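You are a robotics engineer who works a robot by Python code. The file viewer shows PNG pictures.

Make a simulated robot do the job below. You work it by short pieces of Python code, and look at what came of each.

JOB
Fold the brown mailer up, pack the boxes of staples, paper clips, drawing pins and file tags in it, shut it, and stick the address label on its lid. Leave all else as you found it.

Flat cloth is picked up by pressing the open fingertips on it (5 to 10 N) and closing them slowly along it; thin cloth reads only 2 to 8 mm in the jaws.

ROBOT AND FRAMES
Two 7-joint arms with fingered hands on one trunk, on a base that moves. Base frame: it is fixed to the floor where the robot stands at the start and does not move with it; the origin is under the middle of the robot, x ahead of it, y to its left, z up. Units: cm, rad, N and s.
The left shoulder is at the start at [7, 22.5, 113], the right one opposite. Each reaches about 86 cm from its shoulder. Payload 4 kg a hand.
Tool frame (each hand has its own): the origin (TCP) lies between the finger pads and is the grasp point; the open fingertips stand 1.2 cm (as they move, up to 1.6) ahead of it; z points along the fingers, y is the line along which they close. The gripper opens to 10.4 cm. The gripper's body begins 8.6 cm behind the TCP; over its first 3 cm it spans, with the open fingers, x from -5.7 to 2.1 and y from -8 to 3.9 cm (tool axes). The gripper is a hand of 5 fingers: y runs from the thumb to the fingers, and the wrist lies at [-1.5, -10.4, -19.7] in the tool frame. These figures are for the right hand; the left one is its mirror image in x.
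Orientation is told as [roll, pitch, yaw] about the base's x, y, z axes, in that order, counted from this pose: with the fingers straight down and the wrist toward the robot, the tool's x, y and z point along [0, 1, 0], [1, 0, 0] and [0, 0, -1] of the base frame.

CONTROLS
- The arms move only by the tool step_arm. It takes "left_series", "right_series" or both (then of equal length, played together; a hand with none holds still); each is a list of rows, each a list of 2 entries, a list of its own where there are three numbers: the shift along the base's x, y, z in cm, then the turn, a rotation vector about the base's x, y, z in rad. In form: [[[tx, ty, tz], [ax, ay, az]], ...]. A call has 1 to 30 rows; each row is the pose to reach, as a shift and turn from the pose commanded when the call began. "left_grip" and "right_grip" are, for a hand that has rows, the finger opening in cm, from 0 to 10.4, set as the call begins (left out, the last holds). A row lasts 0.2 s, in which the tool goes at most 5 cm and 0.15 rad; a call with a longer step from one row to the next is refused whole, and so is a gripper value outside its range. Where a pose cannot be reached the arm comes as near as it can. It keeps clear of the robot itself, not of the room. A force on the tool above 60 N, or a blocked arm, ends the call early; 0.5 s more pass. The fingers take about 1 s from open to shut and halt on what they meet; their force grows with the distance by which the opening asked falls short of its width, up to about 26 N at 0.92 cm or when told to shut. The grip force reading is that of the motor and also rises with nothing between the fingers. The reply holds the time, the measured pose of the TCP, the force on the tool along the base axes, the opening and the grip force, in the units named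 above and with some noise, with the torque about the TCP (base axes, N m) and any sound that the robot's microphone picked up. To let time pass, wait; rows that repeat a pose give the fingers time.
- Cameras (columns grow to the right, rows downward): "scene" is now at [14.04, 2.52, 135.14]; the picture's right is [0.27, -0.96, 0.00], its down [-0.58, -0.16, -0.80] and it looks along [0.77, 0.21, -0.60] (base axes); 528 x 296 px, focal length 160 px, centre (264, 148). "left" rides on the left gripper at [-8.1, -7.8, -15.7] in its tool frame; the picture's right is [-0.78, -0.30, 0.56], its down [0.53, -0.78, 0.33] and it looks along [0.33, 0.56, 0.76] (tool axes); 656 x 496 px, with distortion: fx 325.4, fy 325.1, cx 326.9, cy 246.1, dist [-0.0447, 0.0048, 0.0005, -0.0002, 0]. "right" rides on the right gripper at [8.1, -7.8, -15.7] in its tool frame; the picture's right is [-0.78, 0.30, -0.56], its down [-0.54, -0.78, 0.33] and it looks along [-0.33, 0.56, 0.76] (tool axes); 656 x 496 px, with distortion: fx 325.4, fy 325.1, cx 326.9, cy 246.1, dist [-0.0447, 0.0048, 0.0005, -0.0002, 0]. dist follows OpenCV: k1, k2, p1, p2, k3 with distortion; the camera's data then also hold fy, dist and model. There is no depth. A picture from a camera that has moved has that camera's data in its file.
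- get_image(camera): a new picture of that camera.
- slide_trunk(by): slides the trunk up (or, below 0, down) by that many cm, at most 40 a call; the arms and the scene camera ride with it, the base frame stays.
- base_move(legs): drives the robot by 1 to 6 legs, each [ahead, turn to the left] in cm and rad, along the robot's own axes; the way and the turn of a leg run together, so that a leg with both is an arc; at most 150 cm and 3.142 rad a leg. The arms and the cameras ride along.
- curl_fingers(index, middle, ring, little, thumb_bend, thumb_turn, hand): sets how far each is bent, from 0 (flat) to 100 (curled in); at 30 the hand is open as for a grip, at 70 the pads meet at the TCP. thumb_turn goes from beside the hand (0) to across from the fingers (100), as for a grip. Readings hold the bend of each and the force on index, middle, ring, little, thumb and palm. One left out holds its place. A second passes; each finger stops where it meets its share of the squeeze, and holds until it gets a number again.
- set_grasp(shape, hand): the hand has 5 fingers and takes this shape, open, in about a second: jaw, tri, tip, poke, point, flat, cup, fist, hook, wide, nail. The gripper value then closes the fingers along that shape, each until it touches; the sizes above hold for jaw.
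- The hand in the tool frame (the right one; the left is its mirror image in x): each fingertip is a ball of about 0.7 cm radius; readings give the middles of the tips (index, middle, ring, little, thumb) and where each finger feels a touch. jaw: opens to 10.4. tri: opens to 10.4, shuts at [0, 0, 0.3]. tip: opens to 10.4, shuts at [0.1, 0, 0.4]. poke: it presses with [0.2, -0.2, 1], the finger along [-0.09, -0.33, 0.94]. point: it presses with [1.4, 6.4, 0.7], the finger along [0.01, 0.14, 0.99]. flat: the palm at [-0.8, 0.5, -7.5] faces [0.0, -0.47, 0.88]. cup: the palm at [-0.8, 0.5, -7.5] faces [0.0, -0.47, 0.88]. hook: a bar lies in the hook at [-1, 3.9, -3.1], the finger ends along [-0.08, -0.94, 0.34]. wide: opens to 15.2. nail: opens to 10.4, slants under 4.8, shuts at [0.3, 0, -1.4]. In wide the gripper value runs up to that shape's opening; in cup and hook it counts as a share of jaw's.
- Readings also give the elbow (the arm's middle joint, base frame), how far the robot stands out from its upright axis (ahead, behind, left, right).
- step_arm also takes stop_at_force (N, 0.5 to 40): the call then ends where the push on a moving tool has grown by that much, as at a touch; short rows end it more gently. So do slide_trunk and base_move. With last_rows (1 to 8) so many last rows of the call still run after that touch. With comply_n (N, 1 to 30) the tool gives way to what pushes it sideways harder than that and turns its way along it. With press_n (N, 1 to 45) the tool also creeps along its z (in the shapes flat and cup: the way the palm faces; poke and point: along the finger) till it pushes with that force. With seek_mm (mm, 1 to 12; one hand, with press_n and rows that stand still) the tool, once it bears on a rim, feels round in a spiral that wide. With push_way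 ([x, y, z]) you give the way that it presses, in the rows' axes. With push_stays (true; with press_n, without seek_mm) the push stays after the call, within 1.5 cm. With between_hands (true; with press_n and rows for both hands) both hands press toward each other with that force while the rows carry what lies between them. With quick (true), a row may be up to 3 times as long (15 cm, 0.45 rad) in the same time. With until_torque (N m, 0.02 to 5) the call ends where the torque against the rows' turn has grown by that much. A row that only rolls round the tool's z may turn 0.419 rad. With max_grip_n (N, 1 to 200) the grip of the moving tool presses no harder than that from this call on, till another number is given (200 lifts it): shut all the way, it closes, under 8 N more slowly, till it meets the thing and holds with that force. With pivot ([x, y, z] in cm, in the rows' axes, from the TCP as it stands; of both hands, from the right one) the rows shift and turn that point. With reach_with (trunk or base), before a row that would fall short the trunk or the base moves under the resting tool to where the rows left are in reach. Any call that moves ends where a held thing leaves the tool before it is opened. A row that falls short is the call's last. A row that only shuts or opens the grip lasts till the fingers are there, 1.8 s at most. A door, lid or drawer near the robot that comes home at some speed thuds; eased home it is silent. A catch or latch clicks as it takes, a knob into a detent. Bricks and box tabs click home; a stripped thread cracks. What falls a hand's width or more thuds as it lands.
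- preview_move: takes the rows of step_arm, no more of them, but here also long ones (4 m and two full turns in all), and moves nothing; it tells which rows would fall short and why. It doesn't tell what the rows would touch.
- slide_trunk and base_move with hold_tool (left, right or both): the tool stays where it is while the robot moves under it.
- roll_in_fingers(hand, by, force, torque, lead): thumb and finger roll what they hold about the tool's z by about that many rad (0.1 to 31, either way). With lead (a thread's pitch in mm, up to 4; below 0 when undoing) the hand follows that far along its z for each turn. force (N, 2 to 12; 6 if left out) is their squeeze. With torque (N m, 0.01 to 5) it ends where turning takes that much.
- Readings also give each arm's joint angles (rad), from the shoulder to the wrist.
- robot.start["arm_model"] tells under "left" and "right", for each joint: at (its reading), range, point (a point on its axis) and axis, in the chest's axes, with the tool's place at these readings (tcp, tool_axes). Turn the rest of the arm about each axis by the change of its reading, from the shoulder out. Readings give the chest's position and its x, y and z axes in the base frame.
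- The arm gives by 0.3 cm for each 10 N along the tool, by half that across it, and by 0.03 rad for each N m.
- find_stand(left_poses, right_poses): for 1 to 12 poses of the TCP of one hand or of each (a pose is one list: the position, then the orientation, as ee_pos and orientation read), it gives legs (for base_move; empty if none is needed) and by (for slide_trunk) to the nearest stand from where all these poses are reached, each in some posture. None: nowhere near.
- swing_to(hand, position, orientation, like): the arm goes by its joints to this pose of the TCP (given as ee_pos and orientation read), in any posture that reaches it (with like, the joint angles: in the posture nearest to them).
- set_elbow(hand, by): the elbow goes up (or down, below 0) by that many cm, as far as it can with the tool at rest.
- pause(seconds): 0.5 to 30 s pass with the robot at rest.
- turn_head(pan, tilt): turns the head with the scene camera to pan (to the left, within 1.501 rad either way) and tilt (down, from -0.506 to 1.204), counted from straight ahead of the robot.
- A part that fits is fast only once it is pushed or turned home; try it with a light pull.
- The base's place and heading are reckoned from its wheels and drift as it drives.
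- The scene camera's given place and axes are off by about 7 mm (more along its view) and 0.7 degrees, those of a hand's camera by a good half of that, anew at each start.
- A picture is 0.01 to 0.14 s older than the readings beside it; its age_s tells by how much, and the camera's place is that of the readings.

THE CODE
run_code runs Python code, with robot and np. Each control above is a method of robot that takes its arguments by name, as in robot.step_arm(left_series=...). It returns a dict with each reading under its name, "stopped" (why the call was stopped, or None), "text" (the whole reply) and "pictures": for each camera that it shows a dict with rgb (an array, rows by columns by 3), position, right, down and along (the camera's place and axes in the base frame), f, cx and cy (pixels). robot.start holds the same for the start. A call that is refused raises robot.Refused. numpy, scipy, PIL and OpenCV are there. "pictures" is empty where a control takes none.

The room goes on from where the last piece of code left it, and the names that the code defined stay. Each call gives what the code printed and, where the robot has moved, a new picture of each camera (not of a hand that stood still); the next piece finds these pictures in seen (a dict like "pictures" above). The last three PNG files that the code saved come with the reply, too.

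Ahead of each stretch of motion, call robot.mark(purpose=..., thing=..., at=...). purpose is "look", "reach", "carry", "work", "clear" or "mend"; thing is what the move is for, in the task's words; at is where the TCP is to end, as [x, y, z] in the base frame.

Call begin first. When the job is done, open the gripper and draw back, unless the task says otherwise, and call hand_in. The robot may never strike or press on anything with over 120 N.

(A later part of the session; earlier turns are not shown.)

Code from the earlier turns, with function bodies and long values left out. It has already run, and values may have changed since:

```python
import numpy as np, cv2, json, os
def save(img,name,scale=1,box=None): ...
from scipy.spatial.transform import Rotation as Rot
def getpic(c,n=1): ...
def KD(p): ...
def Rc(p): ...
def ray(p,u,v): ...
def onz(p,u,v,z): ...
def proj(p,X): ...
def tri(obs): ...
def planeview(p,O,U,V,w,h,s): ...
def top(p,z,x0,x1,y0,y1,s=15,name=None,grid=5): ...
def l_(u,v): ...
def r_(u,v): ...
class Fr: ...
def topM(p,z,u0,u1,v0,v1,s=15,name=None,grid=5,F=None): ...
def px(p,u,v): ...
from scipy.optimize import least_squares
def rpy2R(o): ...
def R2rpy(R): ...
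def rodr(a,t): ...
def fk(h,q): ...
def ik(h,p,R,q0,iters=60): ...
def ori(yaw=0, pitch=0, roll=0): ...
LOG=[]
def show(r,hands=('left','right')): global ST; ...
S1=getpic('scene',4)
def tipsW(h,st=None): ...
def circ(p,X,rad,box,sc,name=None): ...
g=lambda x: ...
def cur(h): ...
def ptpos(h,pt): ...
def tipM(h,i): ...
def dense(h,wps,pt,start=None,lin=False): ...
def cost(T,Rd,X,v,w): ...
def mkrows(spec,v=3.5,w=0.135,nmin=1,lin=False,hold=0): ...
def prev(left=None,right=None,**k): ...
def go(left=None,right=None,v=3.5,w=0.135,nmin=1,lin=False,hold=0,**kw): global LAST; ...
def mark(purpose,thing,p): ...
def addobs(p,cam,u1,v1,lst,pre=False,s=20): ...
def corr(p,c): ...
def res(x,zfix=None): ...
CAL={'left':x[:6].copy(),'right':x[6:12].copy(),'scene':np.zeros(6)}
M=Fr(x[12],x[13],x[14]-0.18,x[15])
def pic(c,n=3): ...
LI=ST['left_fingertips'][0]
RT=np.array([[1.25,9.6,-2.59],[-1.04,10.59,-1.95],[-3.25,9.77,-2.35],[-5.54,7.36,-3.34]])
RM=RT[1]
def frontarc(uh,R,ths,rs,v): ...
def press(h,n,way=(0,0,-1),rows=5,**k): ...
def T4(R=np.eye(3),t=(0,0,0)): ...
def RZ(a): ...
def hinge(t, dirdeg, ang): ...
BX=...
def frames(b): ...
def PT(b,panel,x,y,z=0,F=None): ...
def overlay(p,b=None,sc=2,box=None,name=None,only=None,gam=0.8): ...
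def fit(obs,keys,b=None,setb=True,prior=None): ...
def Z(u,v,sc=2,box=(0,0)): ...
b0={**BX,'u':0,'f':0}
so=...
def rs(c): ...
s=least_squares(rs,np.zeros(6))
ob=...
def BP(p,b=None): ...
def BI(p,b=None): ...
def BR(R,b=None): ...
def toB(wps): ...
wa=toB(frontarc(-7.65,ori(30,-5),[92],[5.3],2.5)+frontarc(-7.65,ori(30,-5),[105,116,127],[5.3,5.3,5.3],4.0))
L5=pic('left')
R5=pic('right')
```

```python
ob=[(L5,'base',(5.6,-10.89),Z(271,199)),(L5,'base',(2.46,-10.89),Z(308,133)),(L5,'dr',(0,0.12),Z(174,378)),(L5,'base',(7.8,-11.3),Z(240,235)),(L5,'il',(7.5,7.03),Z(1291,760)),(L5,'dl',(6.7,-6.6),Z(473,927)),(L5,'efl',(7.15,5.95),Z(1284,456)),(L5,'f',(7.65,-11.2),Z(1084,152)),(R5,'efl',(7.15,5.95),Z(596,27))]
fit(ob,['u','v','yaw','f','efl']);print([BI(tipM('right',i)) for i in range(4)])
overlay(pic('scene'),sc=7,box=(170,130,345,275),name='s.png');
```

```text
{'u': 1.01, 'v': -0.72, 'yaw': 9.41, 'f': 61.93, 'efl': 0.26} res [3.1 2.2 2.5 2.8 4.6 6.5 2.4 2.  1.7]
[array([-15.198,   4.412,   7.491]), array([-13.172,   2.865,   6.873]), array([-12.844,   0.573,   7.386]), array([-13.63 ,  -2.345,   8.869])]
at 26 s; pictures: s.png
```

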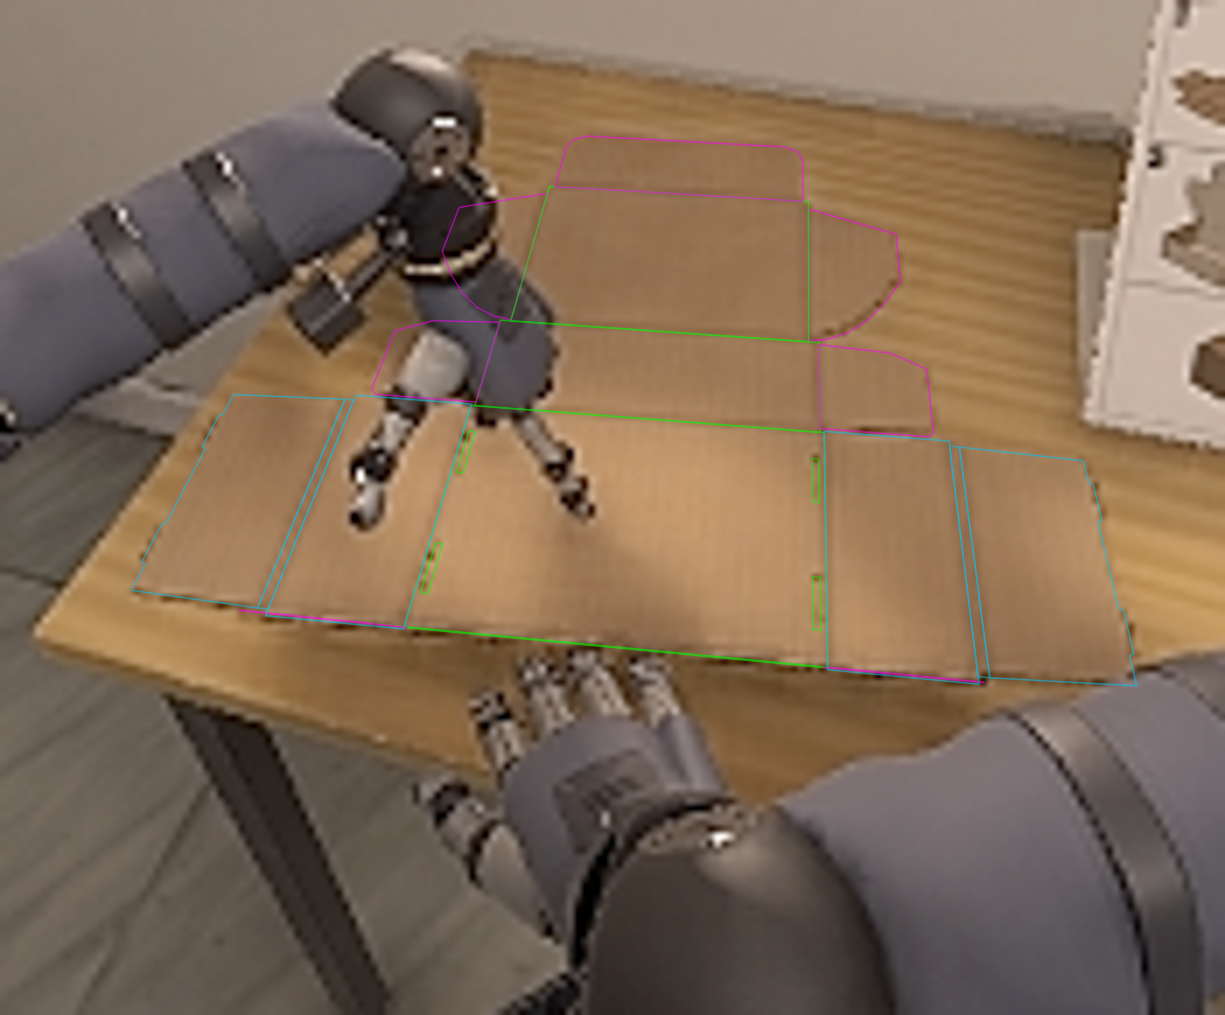

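```python
Rp=ori(36,8)
wr=toB([([-12.8,3.5,8.6],ori(33,2)),([-9.7,5.0,8.6],Rp)])
wl=toB([([0.3,4,4.5],None),([5,17,10],ori(-95,-20)),([10,25,8],ori(-100,-5))])
prev(right=(wr,RM),left=(wl,LI),v=3)
ths=np.radians([55,40,25,10]);wr2=toB([([-7.65-7.65*np.cos(t)+1.6,5,7.65*np.sin(t)+0.1],Rp) for t in ths])
prev(right=(wr+wr2,RM),v=3)
```

```text
11 rows: left hand would fall short: row 11 (row 11: the arm is stretched; short by 0.8 cm and 0.017 rad; the last pose is in reach with the trunk moved by -10.0 cm; with reach_with the robot looks for a place from which the rows are in reach)
left fingertips at the last pose, as now bent (base frame): [[50.6, 61.0, 82.9], [49.4, 71.1, 87.5], [50.7, 71.7, 87.9], [51.8, 72.1, 88.4], [38.3, 67.9, 89.5]]
right fingertips at the last pose, as now bent (base frame): [[41.3, 34.1, 85.0], [43.8, 34.1, 84.6], [45.5, 32.3, 85.0], [46.5, 29.3, 85.9], [36.9, 31.3, 86.7]]
7 rows: every row is in reach
right fingertips at the last pose, as now bent (base frame): [[37.9, 32.1, 77.8], [40.5, 32.2, 77.5], [42.1, 30.4, 77.9], [43.1, 27.3, 78.7], [33.5, 29.4, 79.6]]
at 26 s; pictures: scene
```

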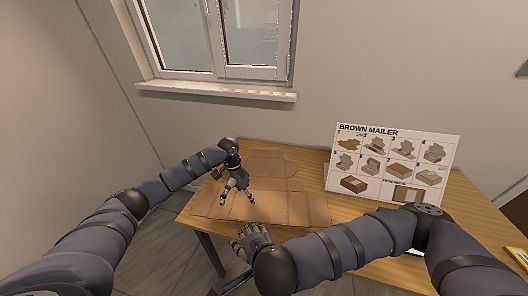

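```python
def chk(h,wps,pt,dz=0,du=0):
    c=M.m(ST['chest position'])+[du,0,dz];Rc_=M.R.T@np.array(ST['chest axes']).T;q=np.array(ST[h+'_joint angles']);R=cur(h)[1];out=[]
    for w in wps:
        if len(w)>1 and w[1] is not None: R=w[1]
        q,e,er,mg,pts=ik(h,Rc_.T@(np.array(w[0])-R@np.array(pt)-c),Rc_.T@R,q,30)
        out.append('d%.0f m%.2f%s'%(np.linalg.norm(pts[5]-pts[1]),mg,'' if e<0.3 and er<0.02 else ' X%.1f'%e))
    print(out)
def reararc(ths,rs,v,oris):
    out=[]
    for t,r_,o in zip(np.radians(ths),rs,oris):
        out.append((np.array([7.65,v,0.1])+r_*np.array([np.cos(t),0,np.sin(t)])+0.8*np.array([np.sin(t),0,-np.cos(t)]),ori(*o)))
    return out
for y in(-85,-95,-103):
    w=toB([([11,22,3],ori(-85,0)),([11,9,2.5],ori(-85,0))]+reararc([40,60,90,120,150],[5.5]*5,9,[(-88,0),(y,0),(y,-10),(y,-22),(-90,-35)]))
    chk('left',w,LI)
```

```text
['d64 m0.36', 'd59 m0.63', 'd61 m0.58', 'd59 m0.63', 'd55 m0.64', 'd51 m0.61', 'd49 m0.54']
['d64 m0.36', 'd59 m0.63', 'd61 m0.58', 'd62 m0.50', 'd57 m0.56', 'd53 m0.58', 'd49 m0.56']
['d64 m0.36', 'd59 m0.63', 'd61 m0.58', 'd64 m0.14', 'd59 m0.48', 'd55 m0.55', 'd49 m0.56']
at 26 s; pictures: none, as the robot has not moved
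```

```python
wl=toB([([0.3,4,4.5],None),([5,15,9],ori(-88,-22)),([9.5,22,7],ori(-80,-5))])
mark('reach','brown mailer rear wall',BP([9,32,6]))
go(right=(wr,RM),left=(wl,LI),v=3)
r=show(robot.set_grasp(shape='point',hand='left'));print(r['left_bend'],r['left_fingertips'])
r=show(robot.curl_fingers(index=0,hand='left'));print(r['left_bend'],r['left_fingertips'])
```

```text
t 29.6 stopped: None
  left M [ 4.5  32.48  4.29] F [-0.2 -0.6  0.7] w 14.11 ff [0.1, 0.0, 0.1, 0.0, 0.1, 0.0]
  right M [-17.24  -3.92   4.97] F [ 0.6 -0.4  0.8] w 0.0 ff [0.0, 0.0, 0.0, 0.1, 0.1, 0.1]
  > left joints allow a turn about the tool's z of: [0.698, -4.189]
  > right joints allow a turn about the tool's z of: [1.571, -1.571]
t 31.2 stopped: None
  left M [ 4.5  32.48  4.3 ] F [ 0.3 -0.3  0.3] w 0.02 ff [0.0, 0.1, 0.0, 0.1, 0.1, 0.0]
  right M [-17.32  -3.76   5.  ] F [0.4 0.4 0. ] w 0.0 ff [0.0, 0.1, 0.0, 0.0, 0.0, 0.1]
[26.0, 97.0, 96.0, 96.0, 100.0, 59.0] [[-1.44, 6.72, -0.26], [1.04, -0.84, -5.23], [2.49, -1.14, -5.74], [3.81, -1.11, -6.11], [-1.86, 3.36, -2.67]]
t 32.3 stopped: None
  left M [ 4.5  32.46  4.29] F [ 0.2 -0.1 -0.5] w 4.95 ff [0.1, 0.1, 0.0, 0.1, 0.1, 0.1]
  right M [-17.31  -3.77   4.99] F [-0.1 -0.2  0.4] w 0.0 ff [0.0, 0.1, 0.0, 0.0, 0.1, 0.1]
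[1.0, 100.0, 100.0, 100.0, 99.0, 87.0] [[-1.26, 9.53, -2.32], [1.04, -0.66, -5.74], [2.51, -0.99, -6.18], [3.66, -1.0, -6.77], [-1.86, 3.07, -2.73]]
at 32 s; pictures: scene, right, left
```

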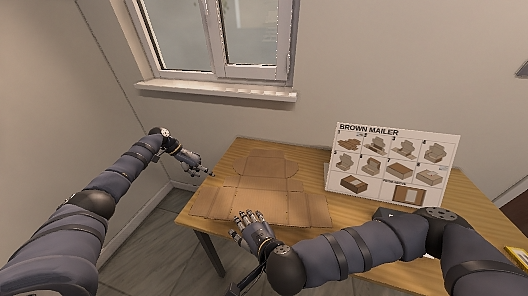

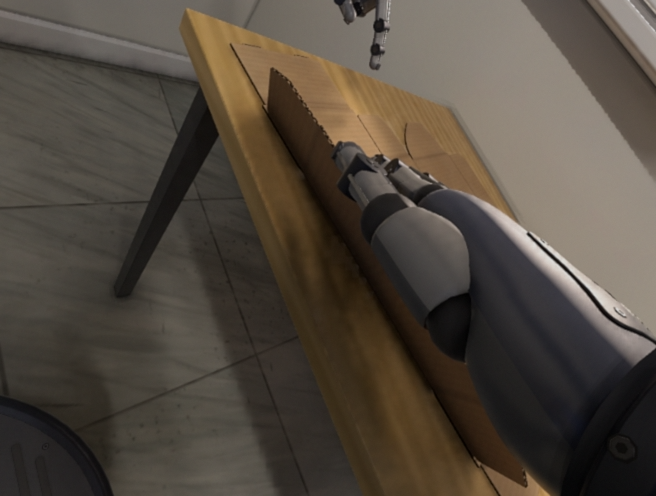

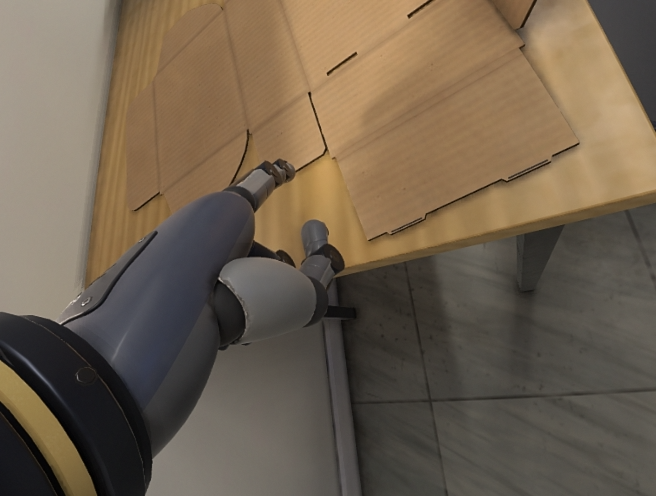

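```python
LI=np.array([-1.22,9.65,-2.45])
mark('work','brown mailer',[-21,-5,-2])
go(right=(wr2,RM),v=1.5)
print([BI(tipM('right',i)) for i in range(5)])
L6=pic('left');R6=pic('right');S6=pic('scene')
b={**BX}
save(L6['rgb'],'l.png',2);save(R6['rgb'],'r.png',2);save(S6['rgb'],'s.png',7,(160,120,345,275))
```

```text
t 34.2 stopped: None
  left M [ 4.5  32.47  4.29] F [ 0.8 -0.1 -0.6] w 5.06 ff [0.0, 0.1, 0.0, 0.0, 0.0, 0.0]
  right M [-20.99  -4.65  -1.84] F [-0.1 -0.6  1.4] w 9.62 ff [0.0, 1.8, 0.0, 0.0, 0.0, 0.0]
  > right joints allow a turn about the tool's z of: [0.524, -1.745]
[array([-15.662,   6.063,   2.093]), array([-13.402,   4.974,   1.712]), array([-12.905,   2.517,   1.904]), array([-13.576,  -0.642,   2.852]), array([-20.775,   5.845,   3.618])]
at 34 s; pictures: scene, right, l.png, r.png, s.png
```

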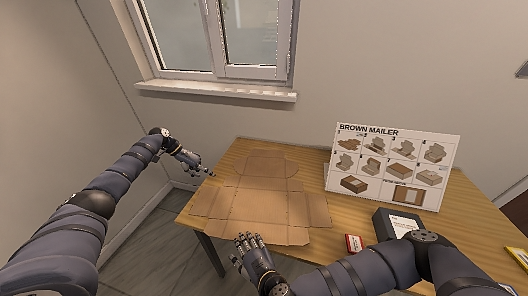

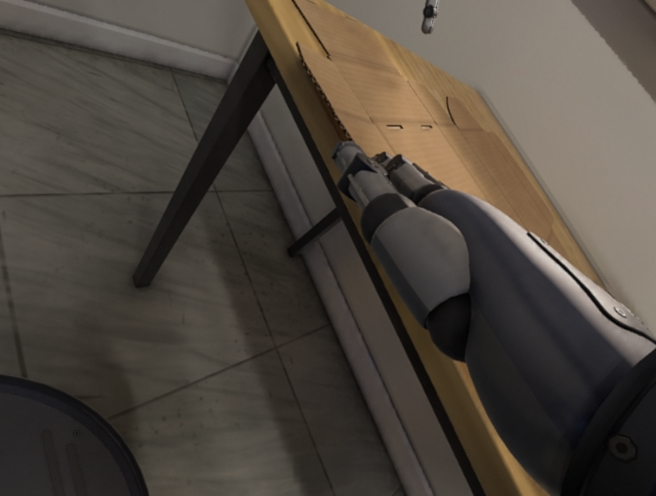

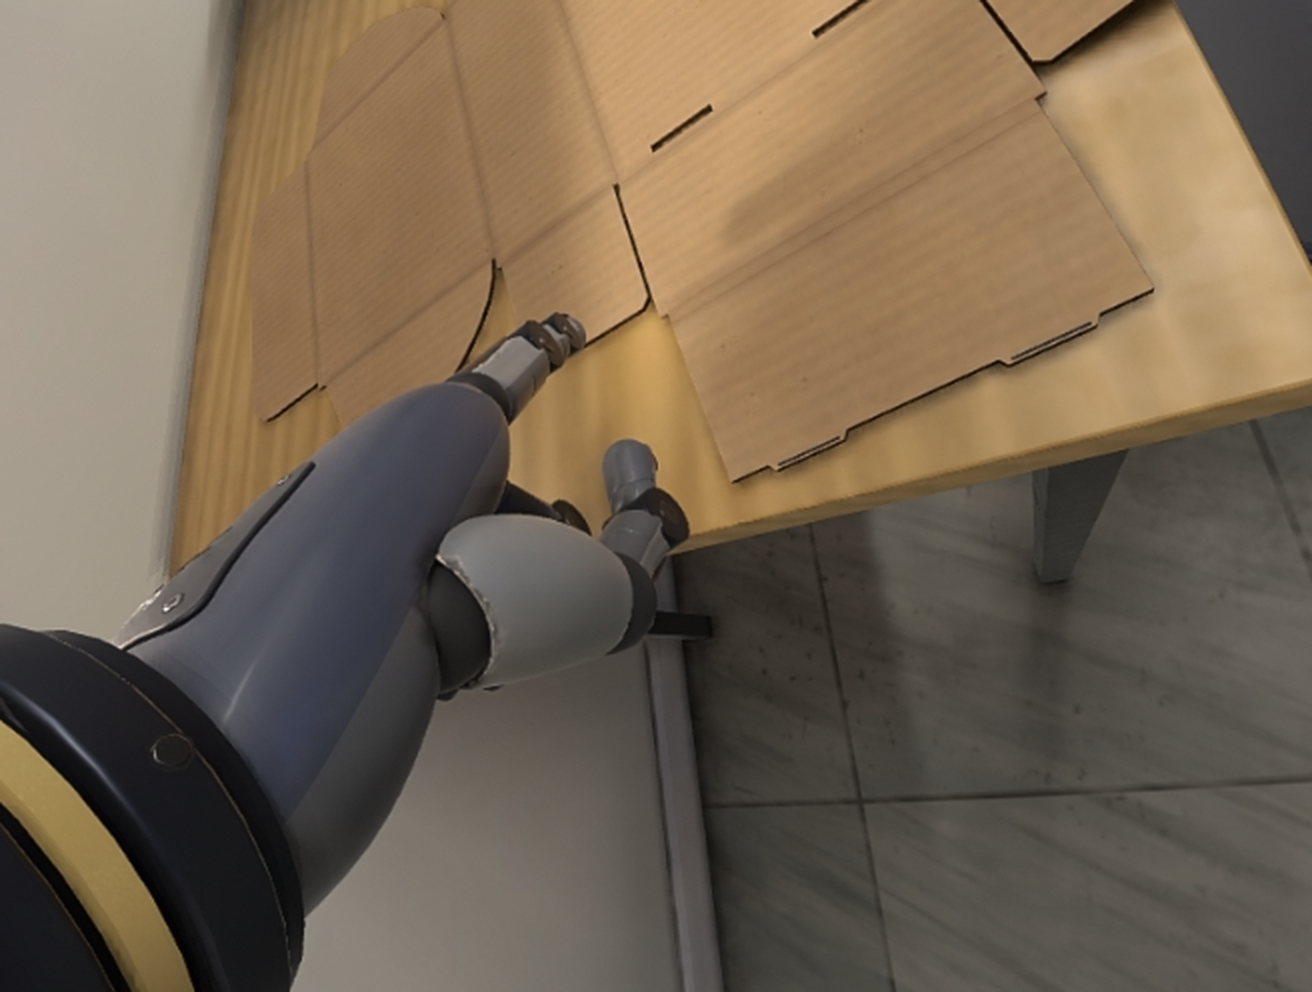

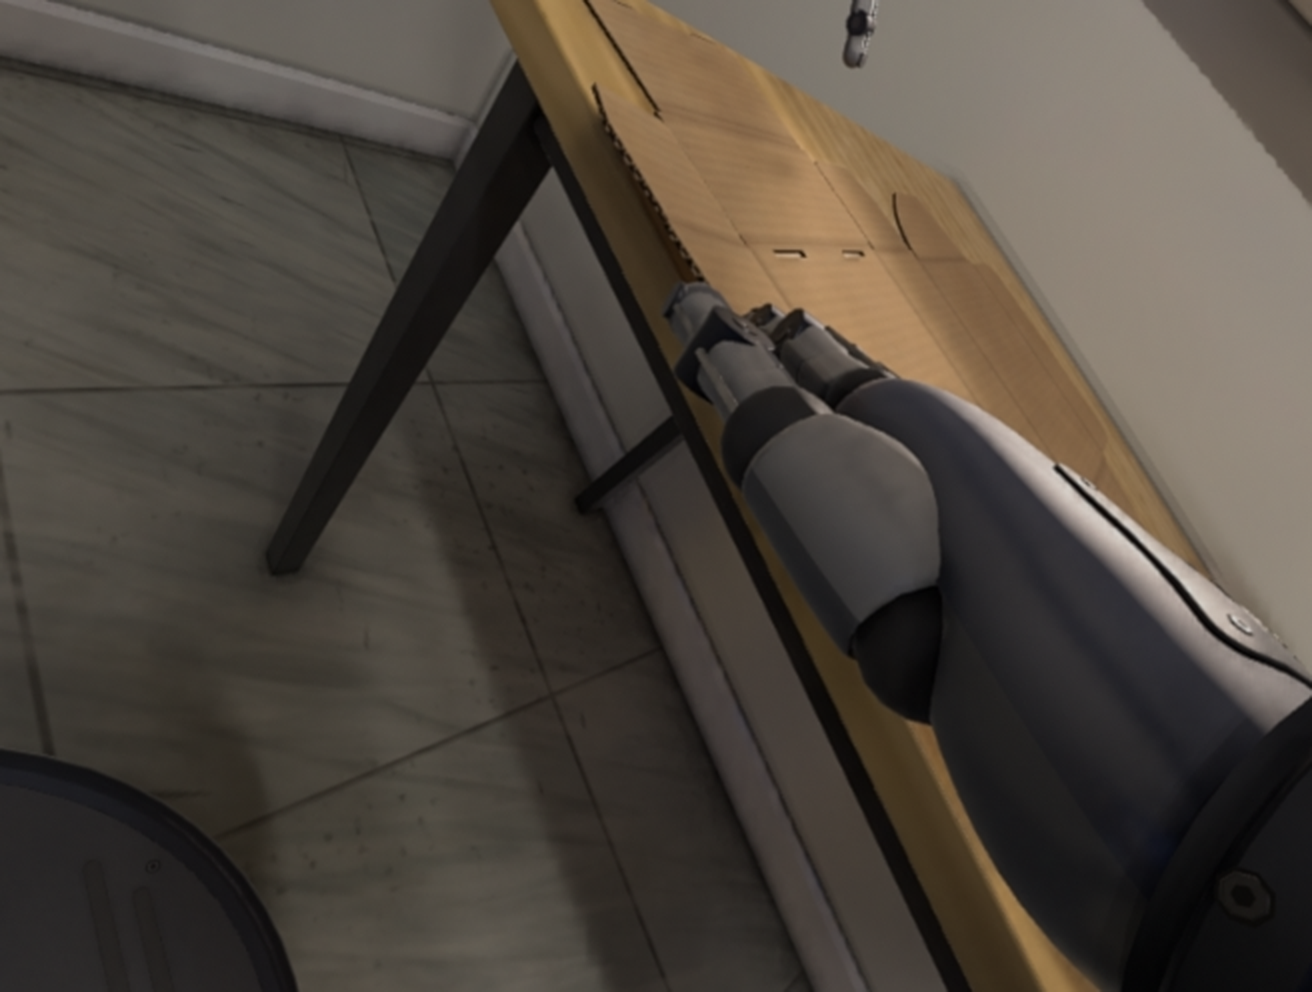

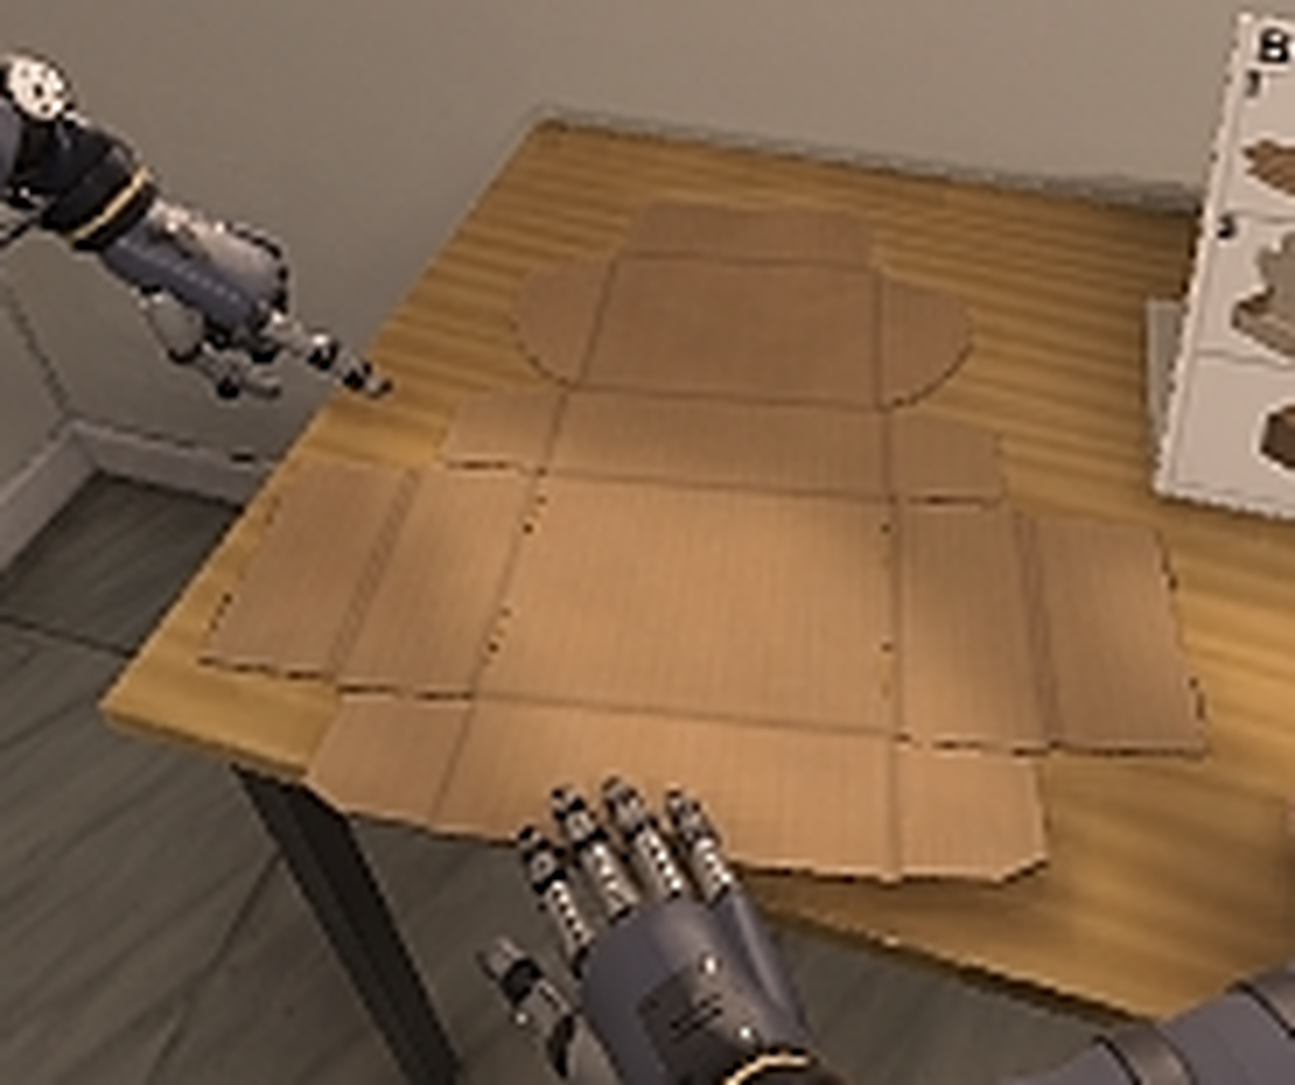

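```python
bs=(160,120)
ob=[(L6,'base',(5.6,10.89),Z(652,150)),(L6,'base',(2.46,10.89),Z(711,108)),(L6,'base',(-2.46,10.89),Z(814,35)),(L6,'base',(7.8,11.3),Z(616,185)),(L6,'il',(7.5,7.03),Z(1153,290)),(L6,'il',(7.5,-7.03),Z(733,481)),(L6,'dl',(0,-0.12),Z(494,260)),(L6,'t',(0,10),Z(318,385)),(L6,'dr',(0,0.12),Z(443,15)),(L6,'ol',(7.8,7.75),Z(1046,93)),
(R6,'efl',(7.15,5.95),Z(596,86)),(R6,'dl',(6.7,-6.6),Z(895,195)),(R6,'ol',(7.8,7.75),Z(657,114)),(S6,'ir',(7.5,-7.03),Z(1208,750,7,bs)),(S6,'efr',(7.15,-5.95),Z(1047,859,7,bs)),(S6,'il',(7.5,7.03),Z(199,660,7,bs))]
b=fit(ob,['u','v','yaw','z','tp','f','r','lid'],setb=False)
b=fit(ob,['u','v','yaw','f'],b={**BX,'f':10},setb=False)
overlay(L6,b,name='l.png');
```

```text
{'u': 1.0, 'v': -0.58, 'yaw': 9.56, 'z': -0.05, 'tp': -0.27, 'f': 12.58, 'r': 0.69, 'lid': -1.59} res [0.4 0.4 1.3 0.4 1.8 0.6 1.6 0.4 2.  2.  2.7 1.2 2.8 1.1 0.2 0.5]
{'u': 1.0, 'v': -0.53, 'yaw': 9.5, 'f': 10.44} res [0.6 0.7 1.1 1.  1.8 1.4 1.1 0.8 2.3 2.8 3.6 1.6 2.5 1.  0.5 0.5]
at 34 s; pictures: l.png
```

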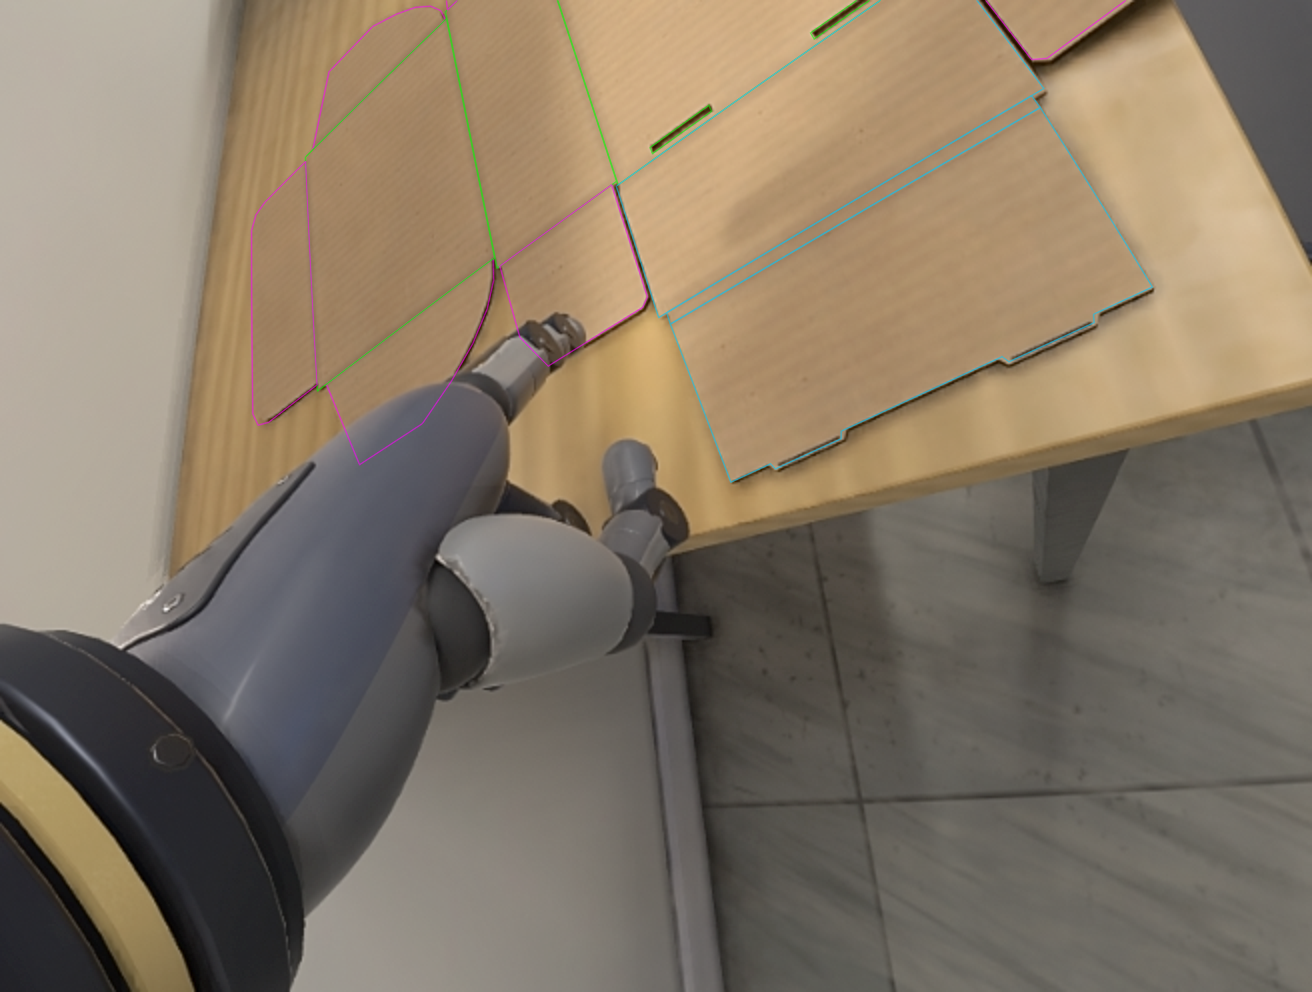

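```python
BX.update(b)
r=show(robot.pause(seconds=0.5));print(r['right_wrist_torque'])
mark('clear','brown mailer front wall',[-18,-4,6])
go(right=(toB([([-12.8,5,5],),([-10.5,5,9],)]),RM),v=2)
L6=pic('left');R6=pic('right');S6=pic('scene')
overlay(R6,{**BX,'f':40},name='r.png');overlay(S6,{**BX,'f':40},sc=7,box=(160,120,345,275),name='s.png');
```

```text
t 34.8 stopped: None
  left M [ 4.5  32.47  4.29] F [ 0.2 -0.4  0.5] w 5.06 ff [0.0, 0.1, 0.0, 0.0, 0.0, 0.0]
  right M [-20.98  -4.62  -1.8 ] F [0.2 1.2 1.8] w 0.0 ff [0.0, 1.6, 0.1, 0.0, 0.1, 0.0]
[0.09, -0.12, 0.04]
t 36.5 stopped: None
  left M [ 4.5  32.47  4.29] F [-0.   0.8  0.1] w 5.06 ff [0.0, 0.0, 0.1, 0.0, 0.0, 0.0]
  right M [-18.12  -3.95   5.48] F [ 0.5 -0.2  0.5] w 0.0 ff [0.0, 0.1, 0.0, 0.1, 0.0, 0.0]
  > right joints allow a turn about the tool's z of: [1.571, -1.396]
at 36 s; pictures: scene, right, r.png, s.png
```

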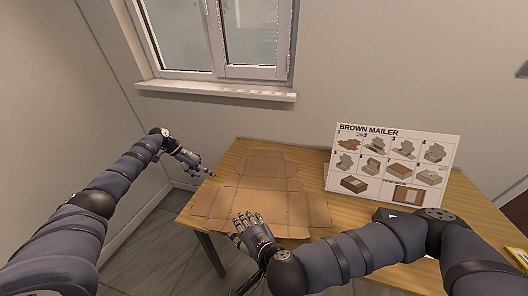

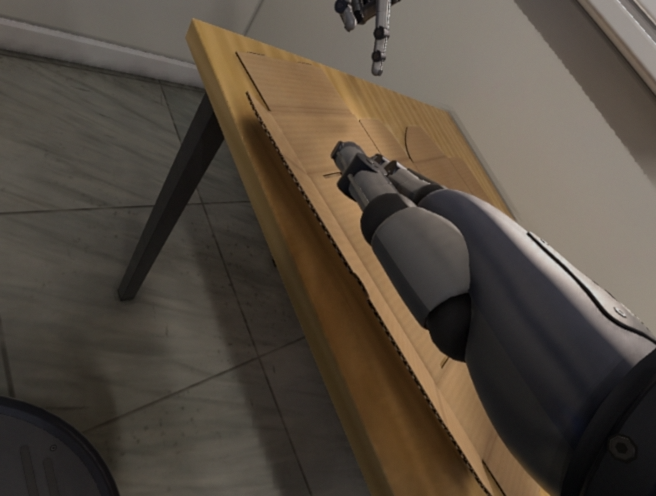

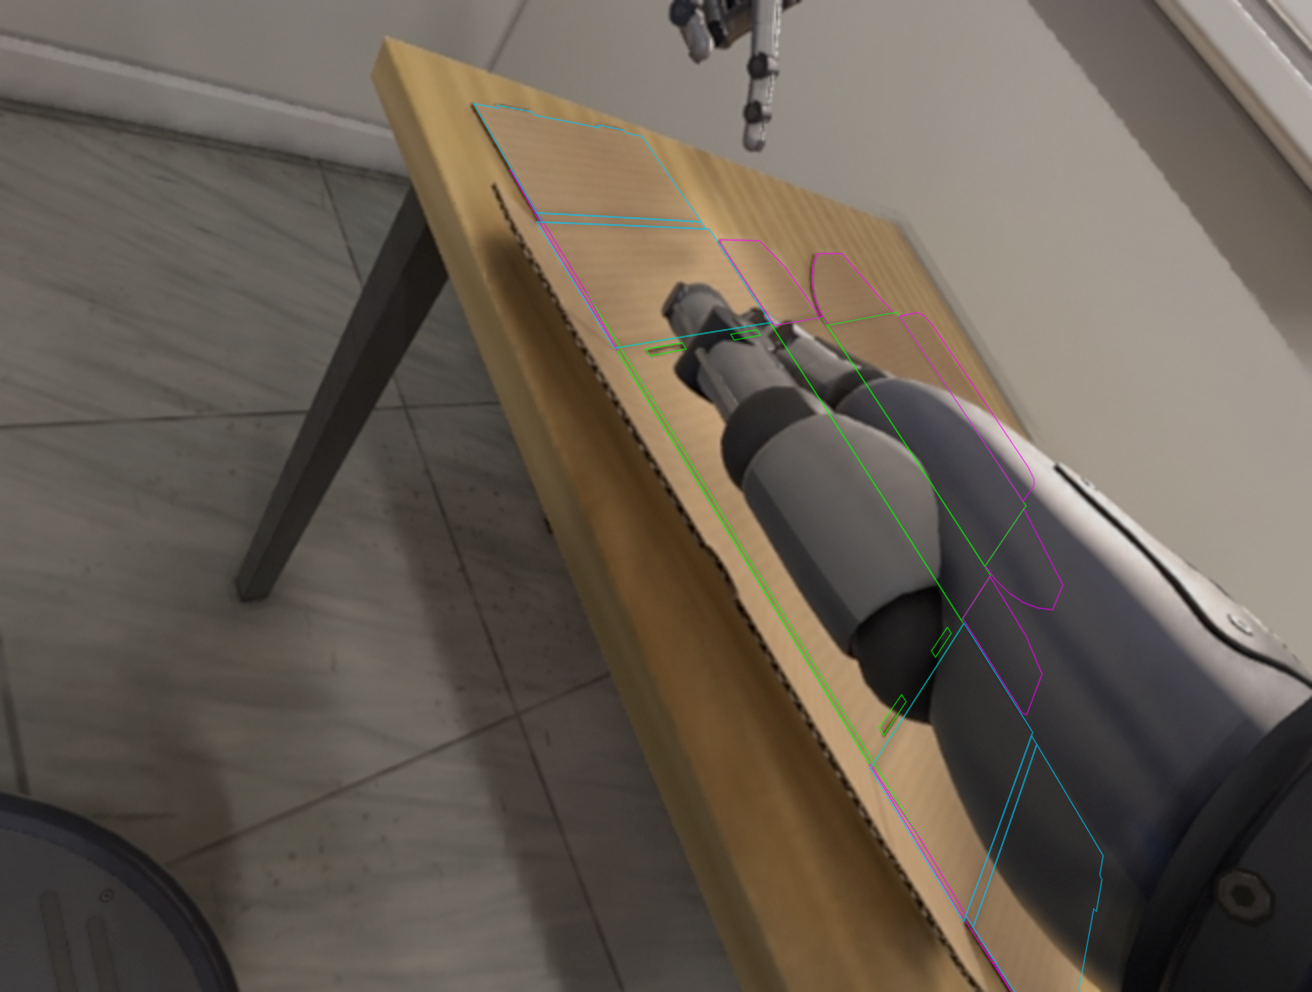

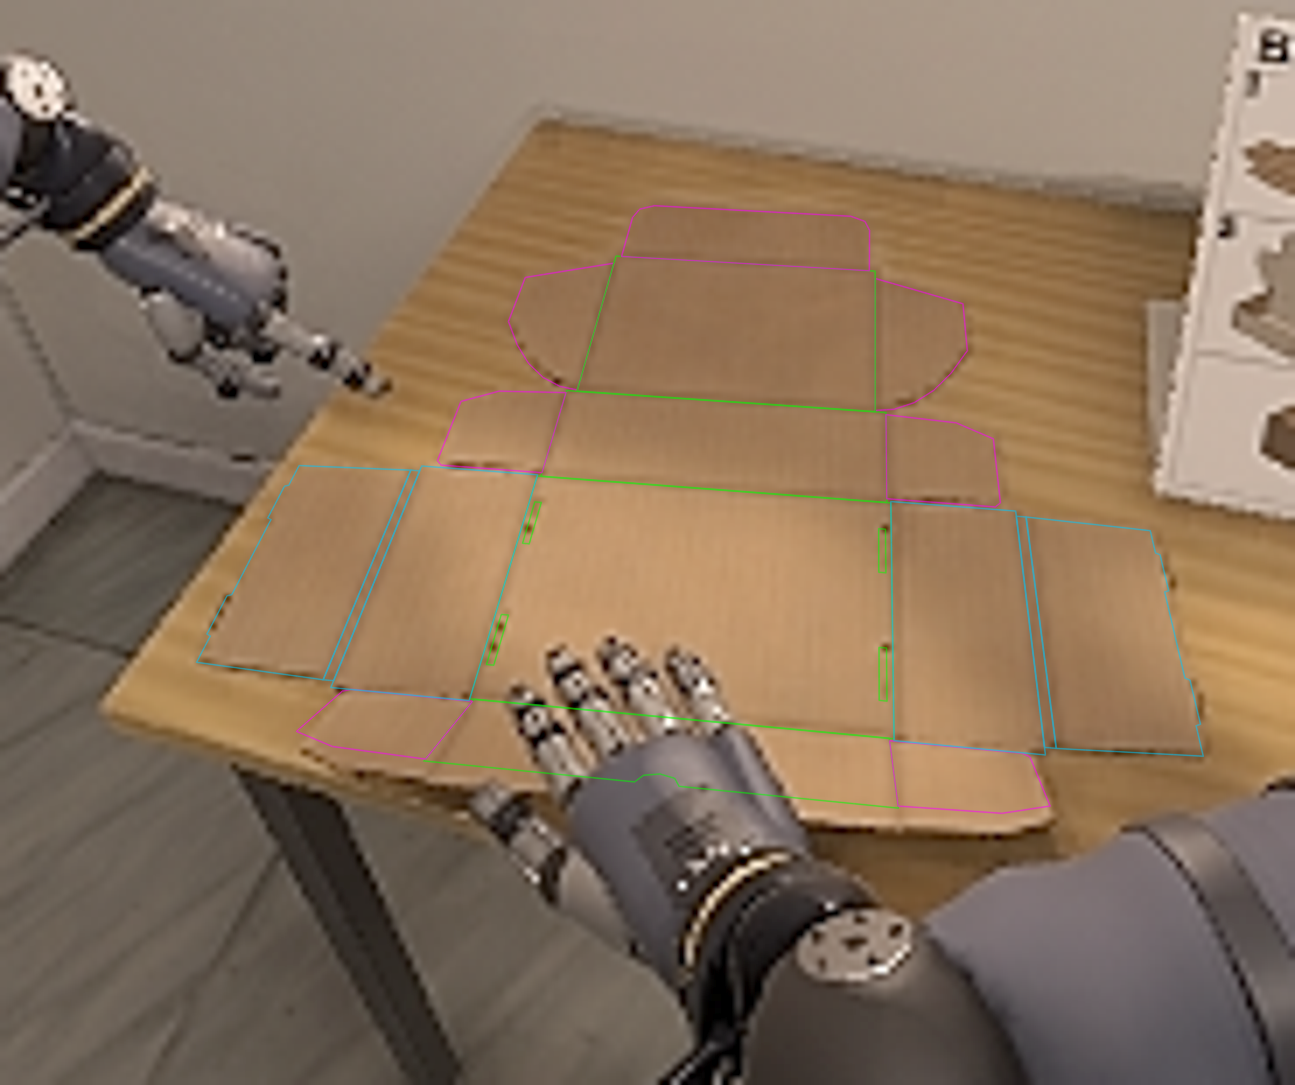

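```python
fit([(R6,'efl',(7.15,5.95),Z(494,185)),(R6,'f',(7.65,-1.05),Z(703,545)),(R6,'f',(7.65,1.05),Z(737,600)),(S6,'efr',(7.15,-5.95),Z(1053,820,7,bs))],['f'])
for s_ in LOG[4:]: print(s_['time_s'],s_['right_ft_force'],s_['right_wrist_torque'],s_['right_finger forces'])
```

```text
{'f': 31.4} res [2.1 1.4 3.7 0.9]
9.9 [-0.3, -0.3, 0.3] [0.06, -0.06, 0.0] [0.1, 0.4, 0.0, 0.1, 0.0, 0.1]
13.0 [3.4, 1.4, 10.5] [0.75, -0.75, -0.09] [0.2, 8.6, 1.7, 0.0, 0.0, 0.0]
15.9 [0.3, -0.4, 0.2] [-0.02, -0.03, 0.02] [0.0, 0.0, 0.0, 0.1, 0.0, 0.1]
17.6 [-0.1, -0.1, 0.8] [0.03, 0.0, 0.01] [0.0, 0.0, 0.2, 0.0, 0.1, 0.0]
20.7 [-2.9, -1.8, 1.2] [0.11, -0.11, 0.06] [0.0, 0.0, 0.1, 2.8, 0.1, 0.1]
22.0 [-2.8, -1.3, 1.2] [0.15, -0.11, 0.09] [0.1, 0.0, 1.2, 1.3, 0.1, 0.1]
23.9 [-2.9, -3.8, 0.2] [0.07, -0.08, 0.0] [0.0, 1.6, 2.4, 0.0, 0.0, 0.1]
26.4 [-0.5, 1.0, -1.0] [0.01, 0.02, 0.0] [0.0, 0.1, 0.0, 0.1, 0.0, 0.1]
29.6 [0.7, -0.2, 0.8] [0.02, -0.01, 0.02] [0.0, 0.0, 0.0, 0.1, 0.1, 0.1]
31.2 [0.2, 0.5, 0.0] [0.04, -0.02, 0.01] [0.0, 0.1, 0.0, 0.0, 0.0, 0.1]
32.3 [0.0, -0.2, 0.4] [0.0, 0.0, 0.0] [0.0, 0.1, 0.0, 0.0, 0.1, 0.1]
34.2 [0.1, -0.6, 1.4] [0.17, -0.13, 0.03] [0.0, 1.8, 0.0, 0.0, 0.0, 0.0]
34.8 [-0.2, 1.2, 1.8] [0.09, -0.12, 0.04] [0.0, 1.6, 0.1, 0.0, 0.1, 0.0]
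36.5 [0.5, 0.0, 0.5] [-0.02, 0.0, 0.0] [0.0, 0.1, 0.0, 0.1, 0.0, 0.0]
at 36 s; pictures: none, as the robot has not moved
```

```python
M=Fr(M.o[0],M.o[1],M.o[2]-0.12,M.th)
Rd_=ori(42,-17)
wr=[(BP([-7,-2,6]),ori(43,-5)),(BP([-5.6,-4.8,1.15]),Rd_)]
wr2=[([-10,-6.3,1.1],Rd_),([-16.2,-6.0,1.1],Rd_)]
print(wr, (np.r_[RT,[[4.05,5.63,-4.66]]]-RM)@Rd_.T)
prev(right=(wr+wr2,RM),v=2)
mark('reach','brown mailer',BP([-12,-10,2.5]))
go(right=(wr,RM),v=2.5)
print([BI(tipM('right',i)) for i in range(5)])
mark('work','brown mailer',[-22,-12,2.5])
go(right=(wr2,RM),v=1.6)
print([tipM('right',i) for i in range(5)])
L6=pic('left');R6=pic('right');S6=pic('scene')
BX.update(u=-9.6,yaw=2)
overlay(L6,name='l.png');overlay(S6,sc=6,box=(150,130,350,296),name='s.png');
```

```text
[(array([-5.577, -3.654,  6.   ]), array([[-0.682,  0.729, -0.064],
       [ 0.731,  0.679, -0.059],
       [ 0.   , -0.087, -0.996]])), (array([-3.734, -6.185,  1.15 ]), array([[-0.669,  0.711, -0.217],
       [ 0.743,  0.64 , -0.196],
       [ 0.   , -0.292, -0.956]]))] [[-2.097  1.194  0.901]
 [ 0.     0.     0.   ]
 [ 0.983 -2.089  0.622]
 [ 1.018 -5.139  2.274]
 [-6.342  1.139  4.042]]
15 rows: every row is in reach
right fingertips at the last pose, as now bent (base frame): [[37.9, 23.9, 77.9], [40.4, 23.6, 77.1], [42.0, 22.0, 77.8], [43.1, 19.4, 79.6], [33.9, 22.5, 81.3]]
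t 38.4 stopped: None
  left M [ 4.48 32.46  4.43] F [-1.1  0.1  0. ] w 5.06 ff [0.0, 0.0, 0.0, 0.0, 0.0, 0.0]
  right M [-12.34 -12.51   2.38] F [0.3 0.6 1.1] w 0.0 ff [0.0, 0.8, 0.0, 0.0, 0.0, 0.0]
  > right joints allow a turn about the tool's z of: [2.269, -3.491]
[array([-7.453, -3.26 ,  1.855]), array([-5.971, -5.049,  0.819]), array([-4.961, -6.972,  1.726]), array([-5.263, -9.741,  3.616]), array([-11.637,  -2.575,   5.198])]
t 40.7 stopped: None
  left M [ 4.5  32.46  4.4 ] F [0.4 0.3 0.8] w 5.06 ff [0.0, 0.1, 0.0, 0.0, 0.0, 0.0]
  right M [-24.92 -12.21   2.39] F [ 0.  -0.5  1.6] w 9.58 ff [1.8, 0.1, 0.0, 0.0, 0.0, 0.1]
  > right joints allow a turn about the tool's z of: [1.571, -4.189]
[array([-18.356,  -4.666,   2.002]), array([-16.223,  -5.897,   1.313]), array([-15.301,  -7.957,   1.831]), array([-15.171, -10.737,   3.725]), array([-22.634,  -4.692,   5.224])]
at 41 s; pictures: scene, right, l.png, s.png
```

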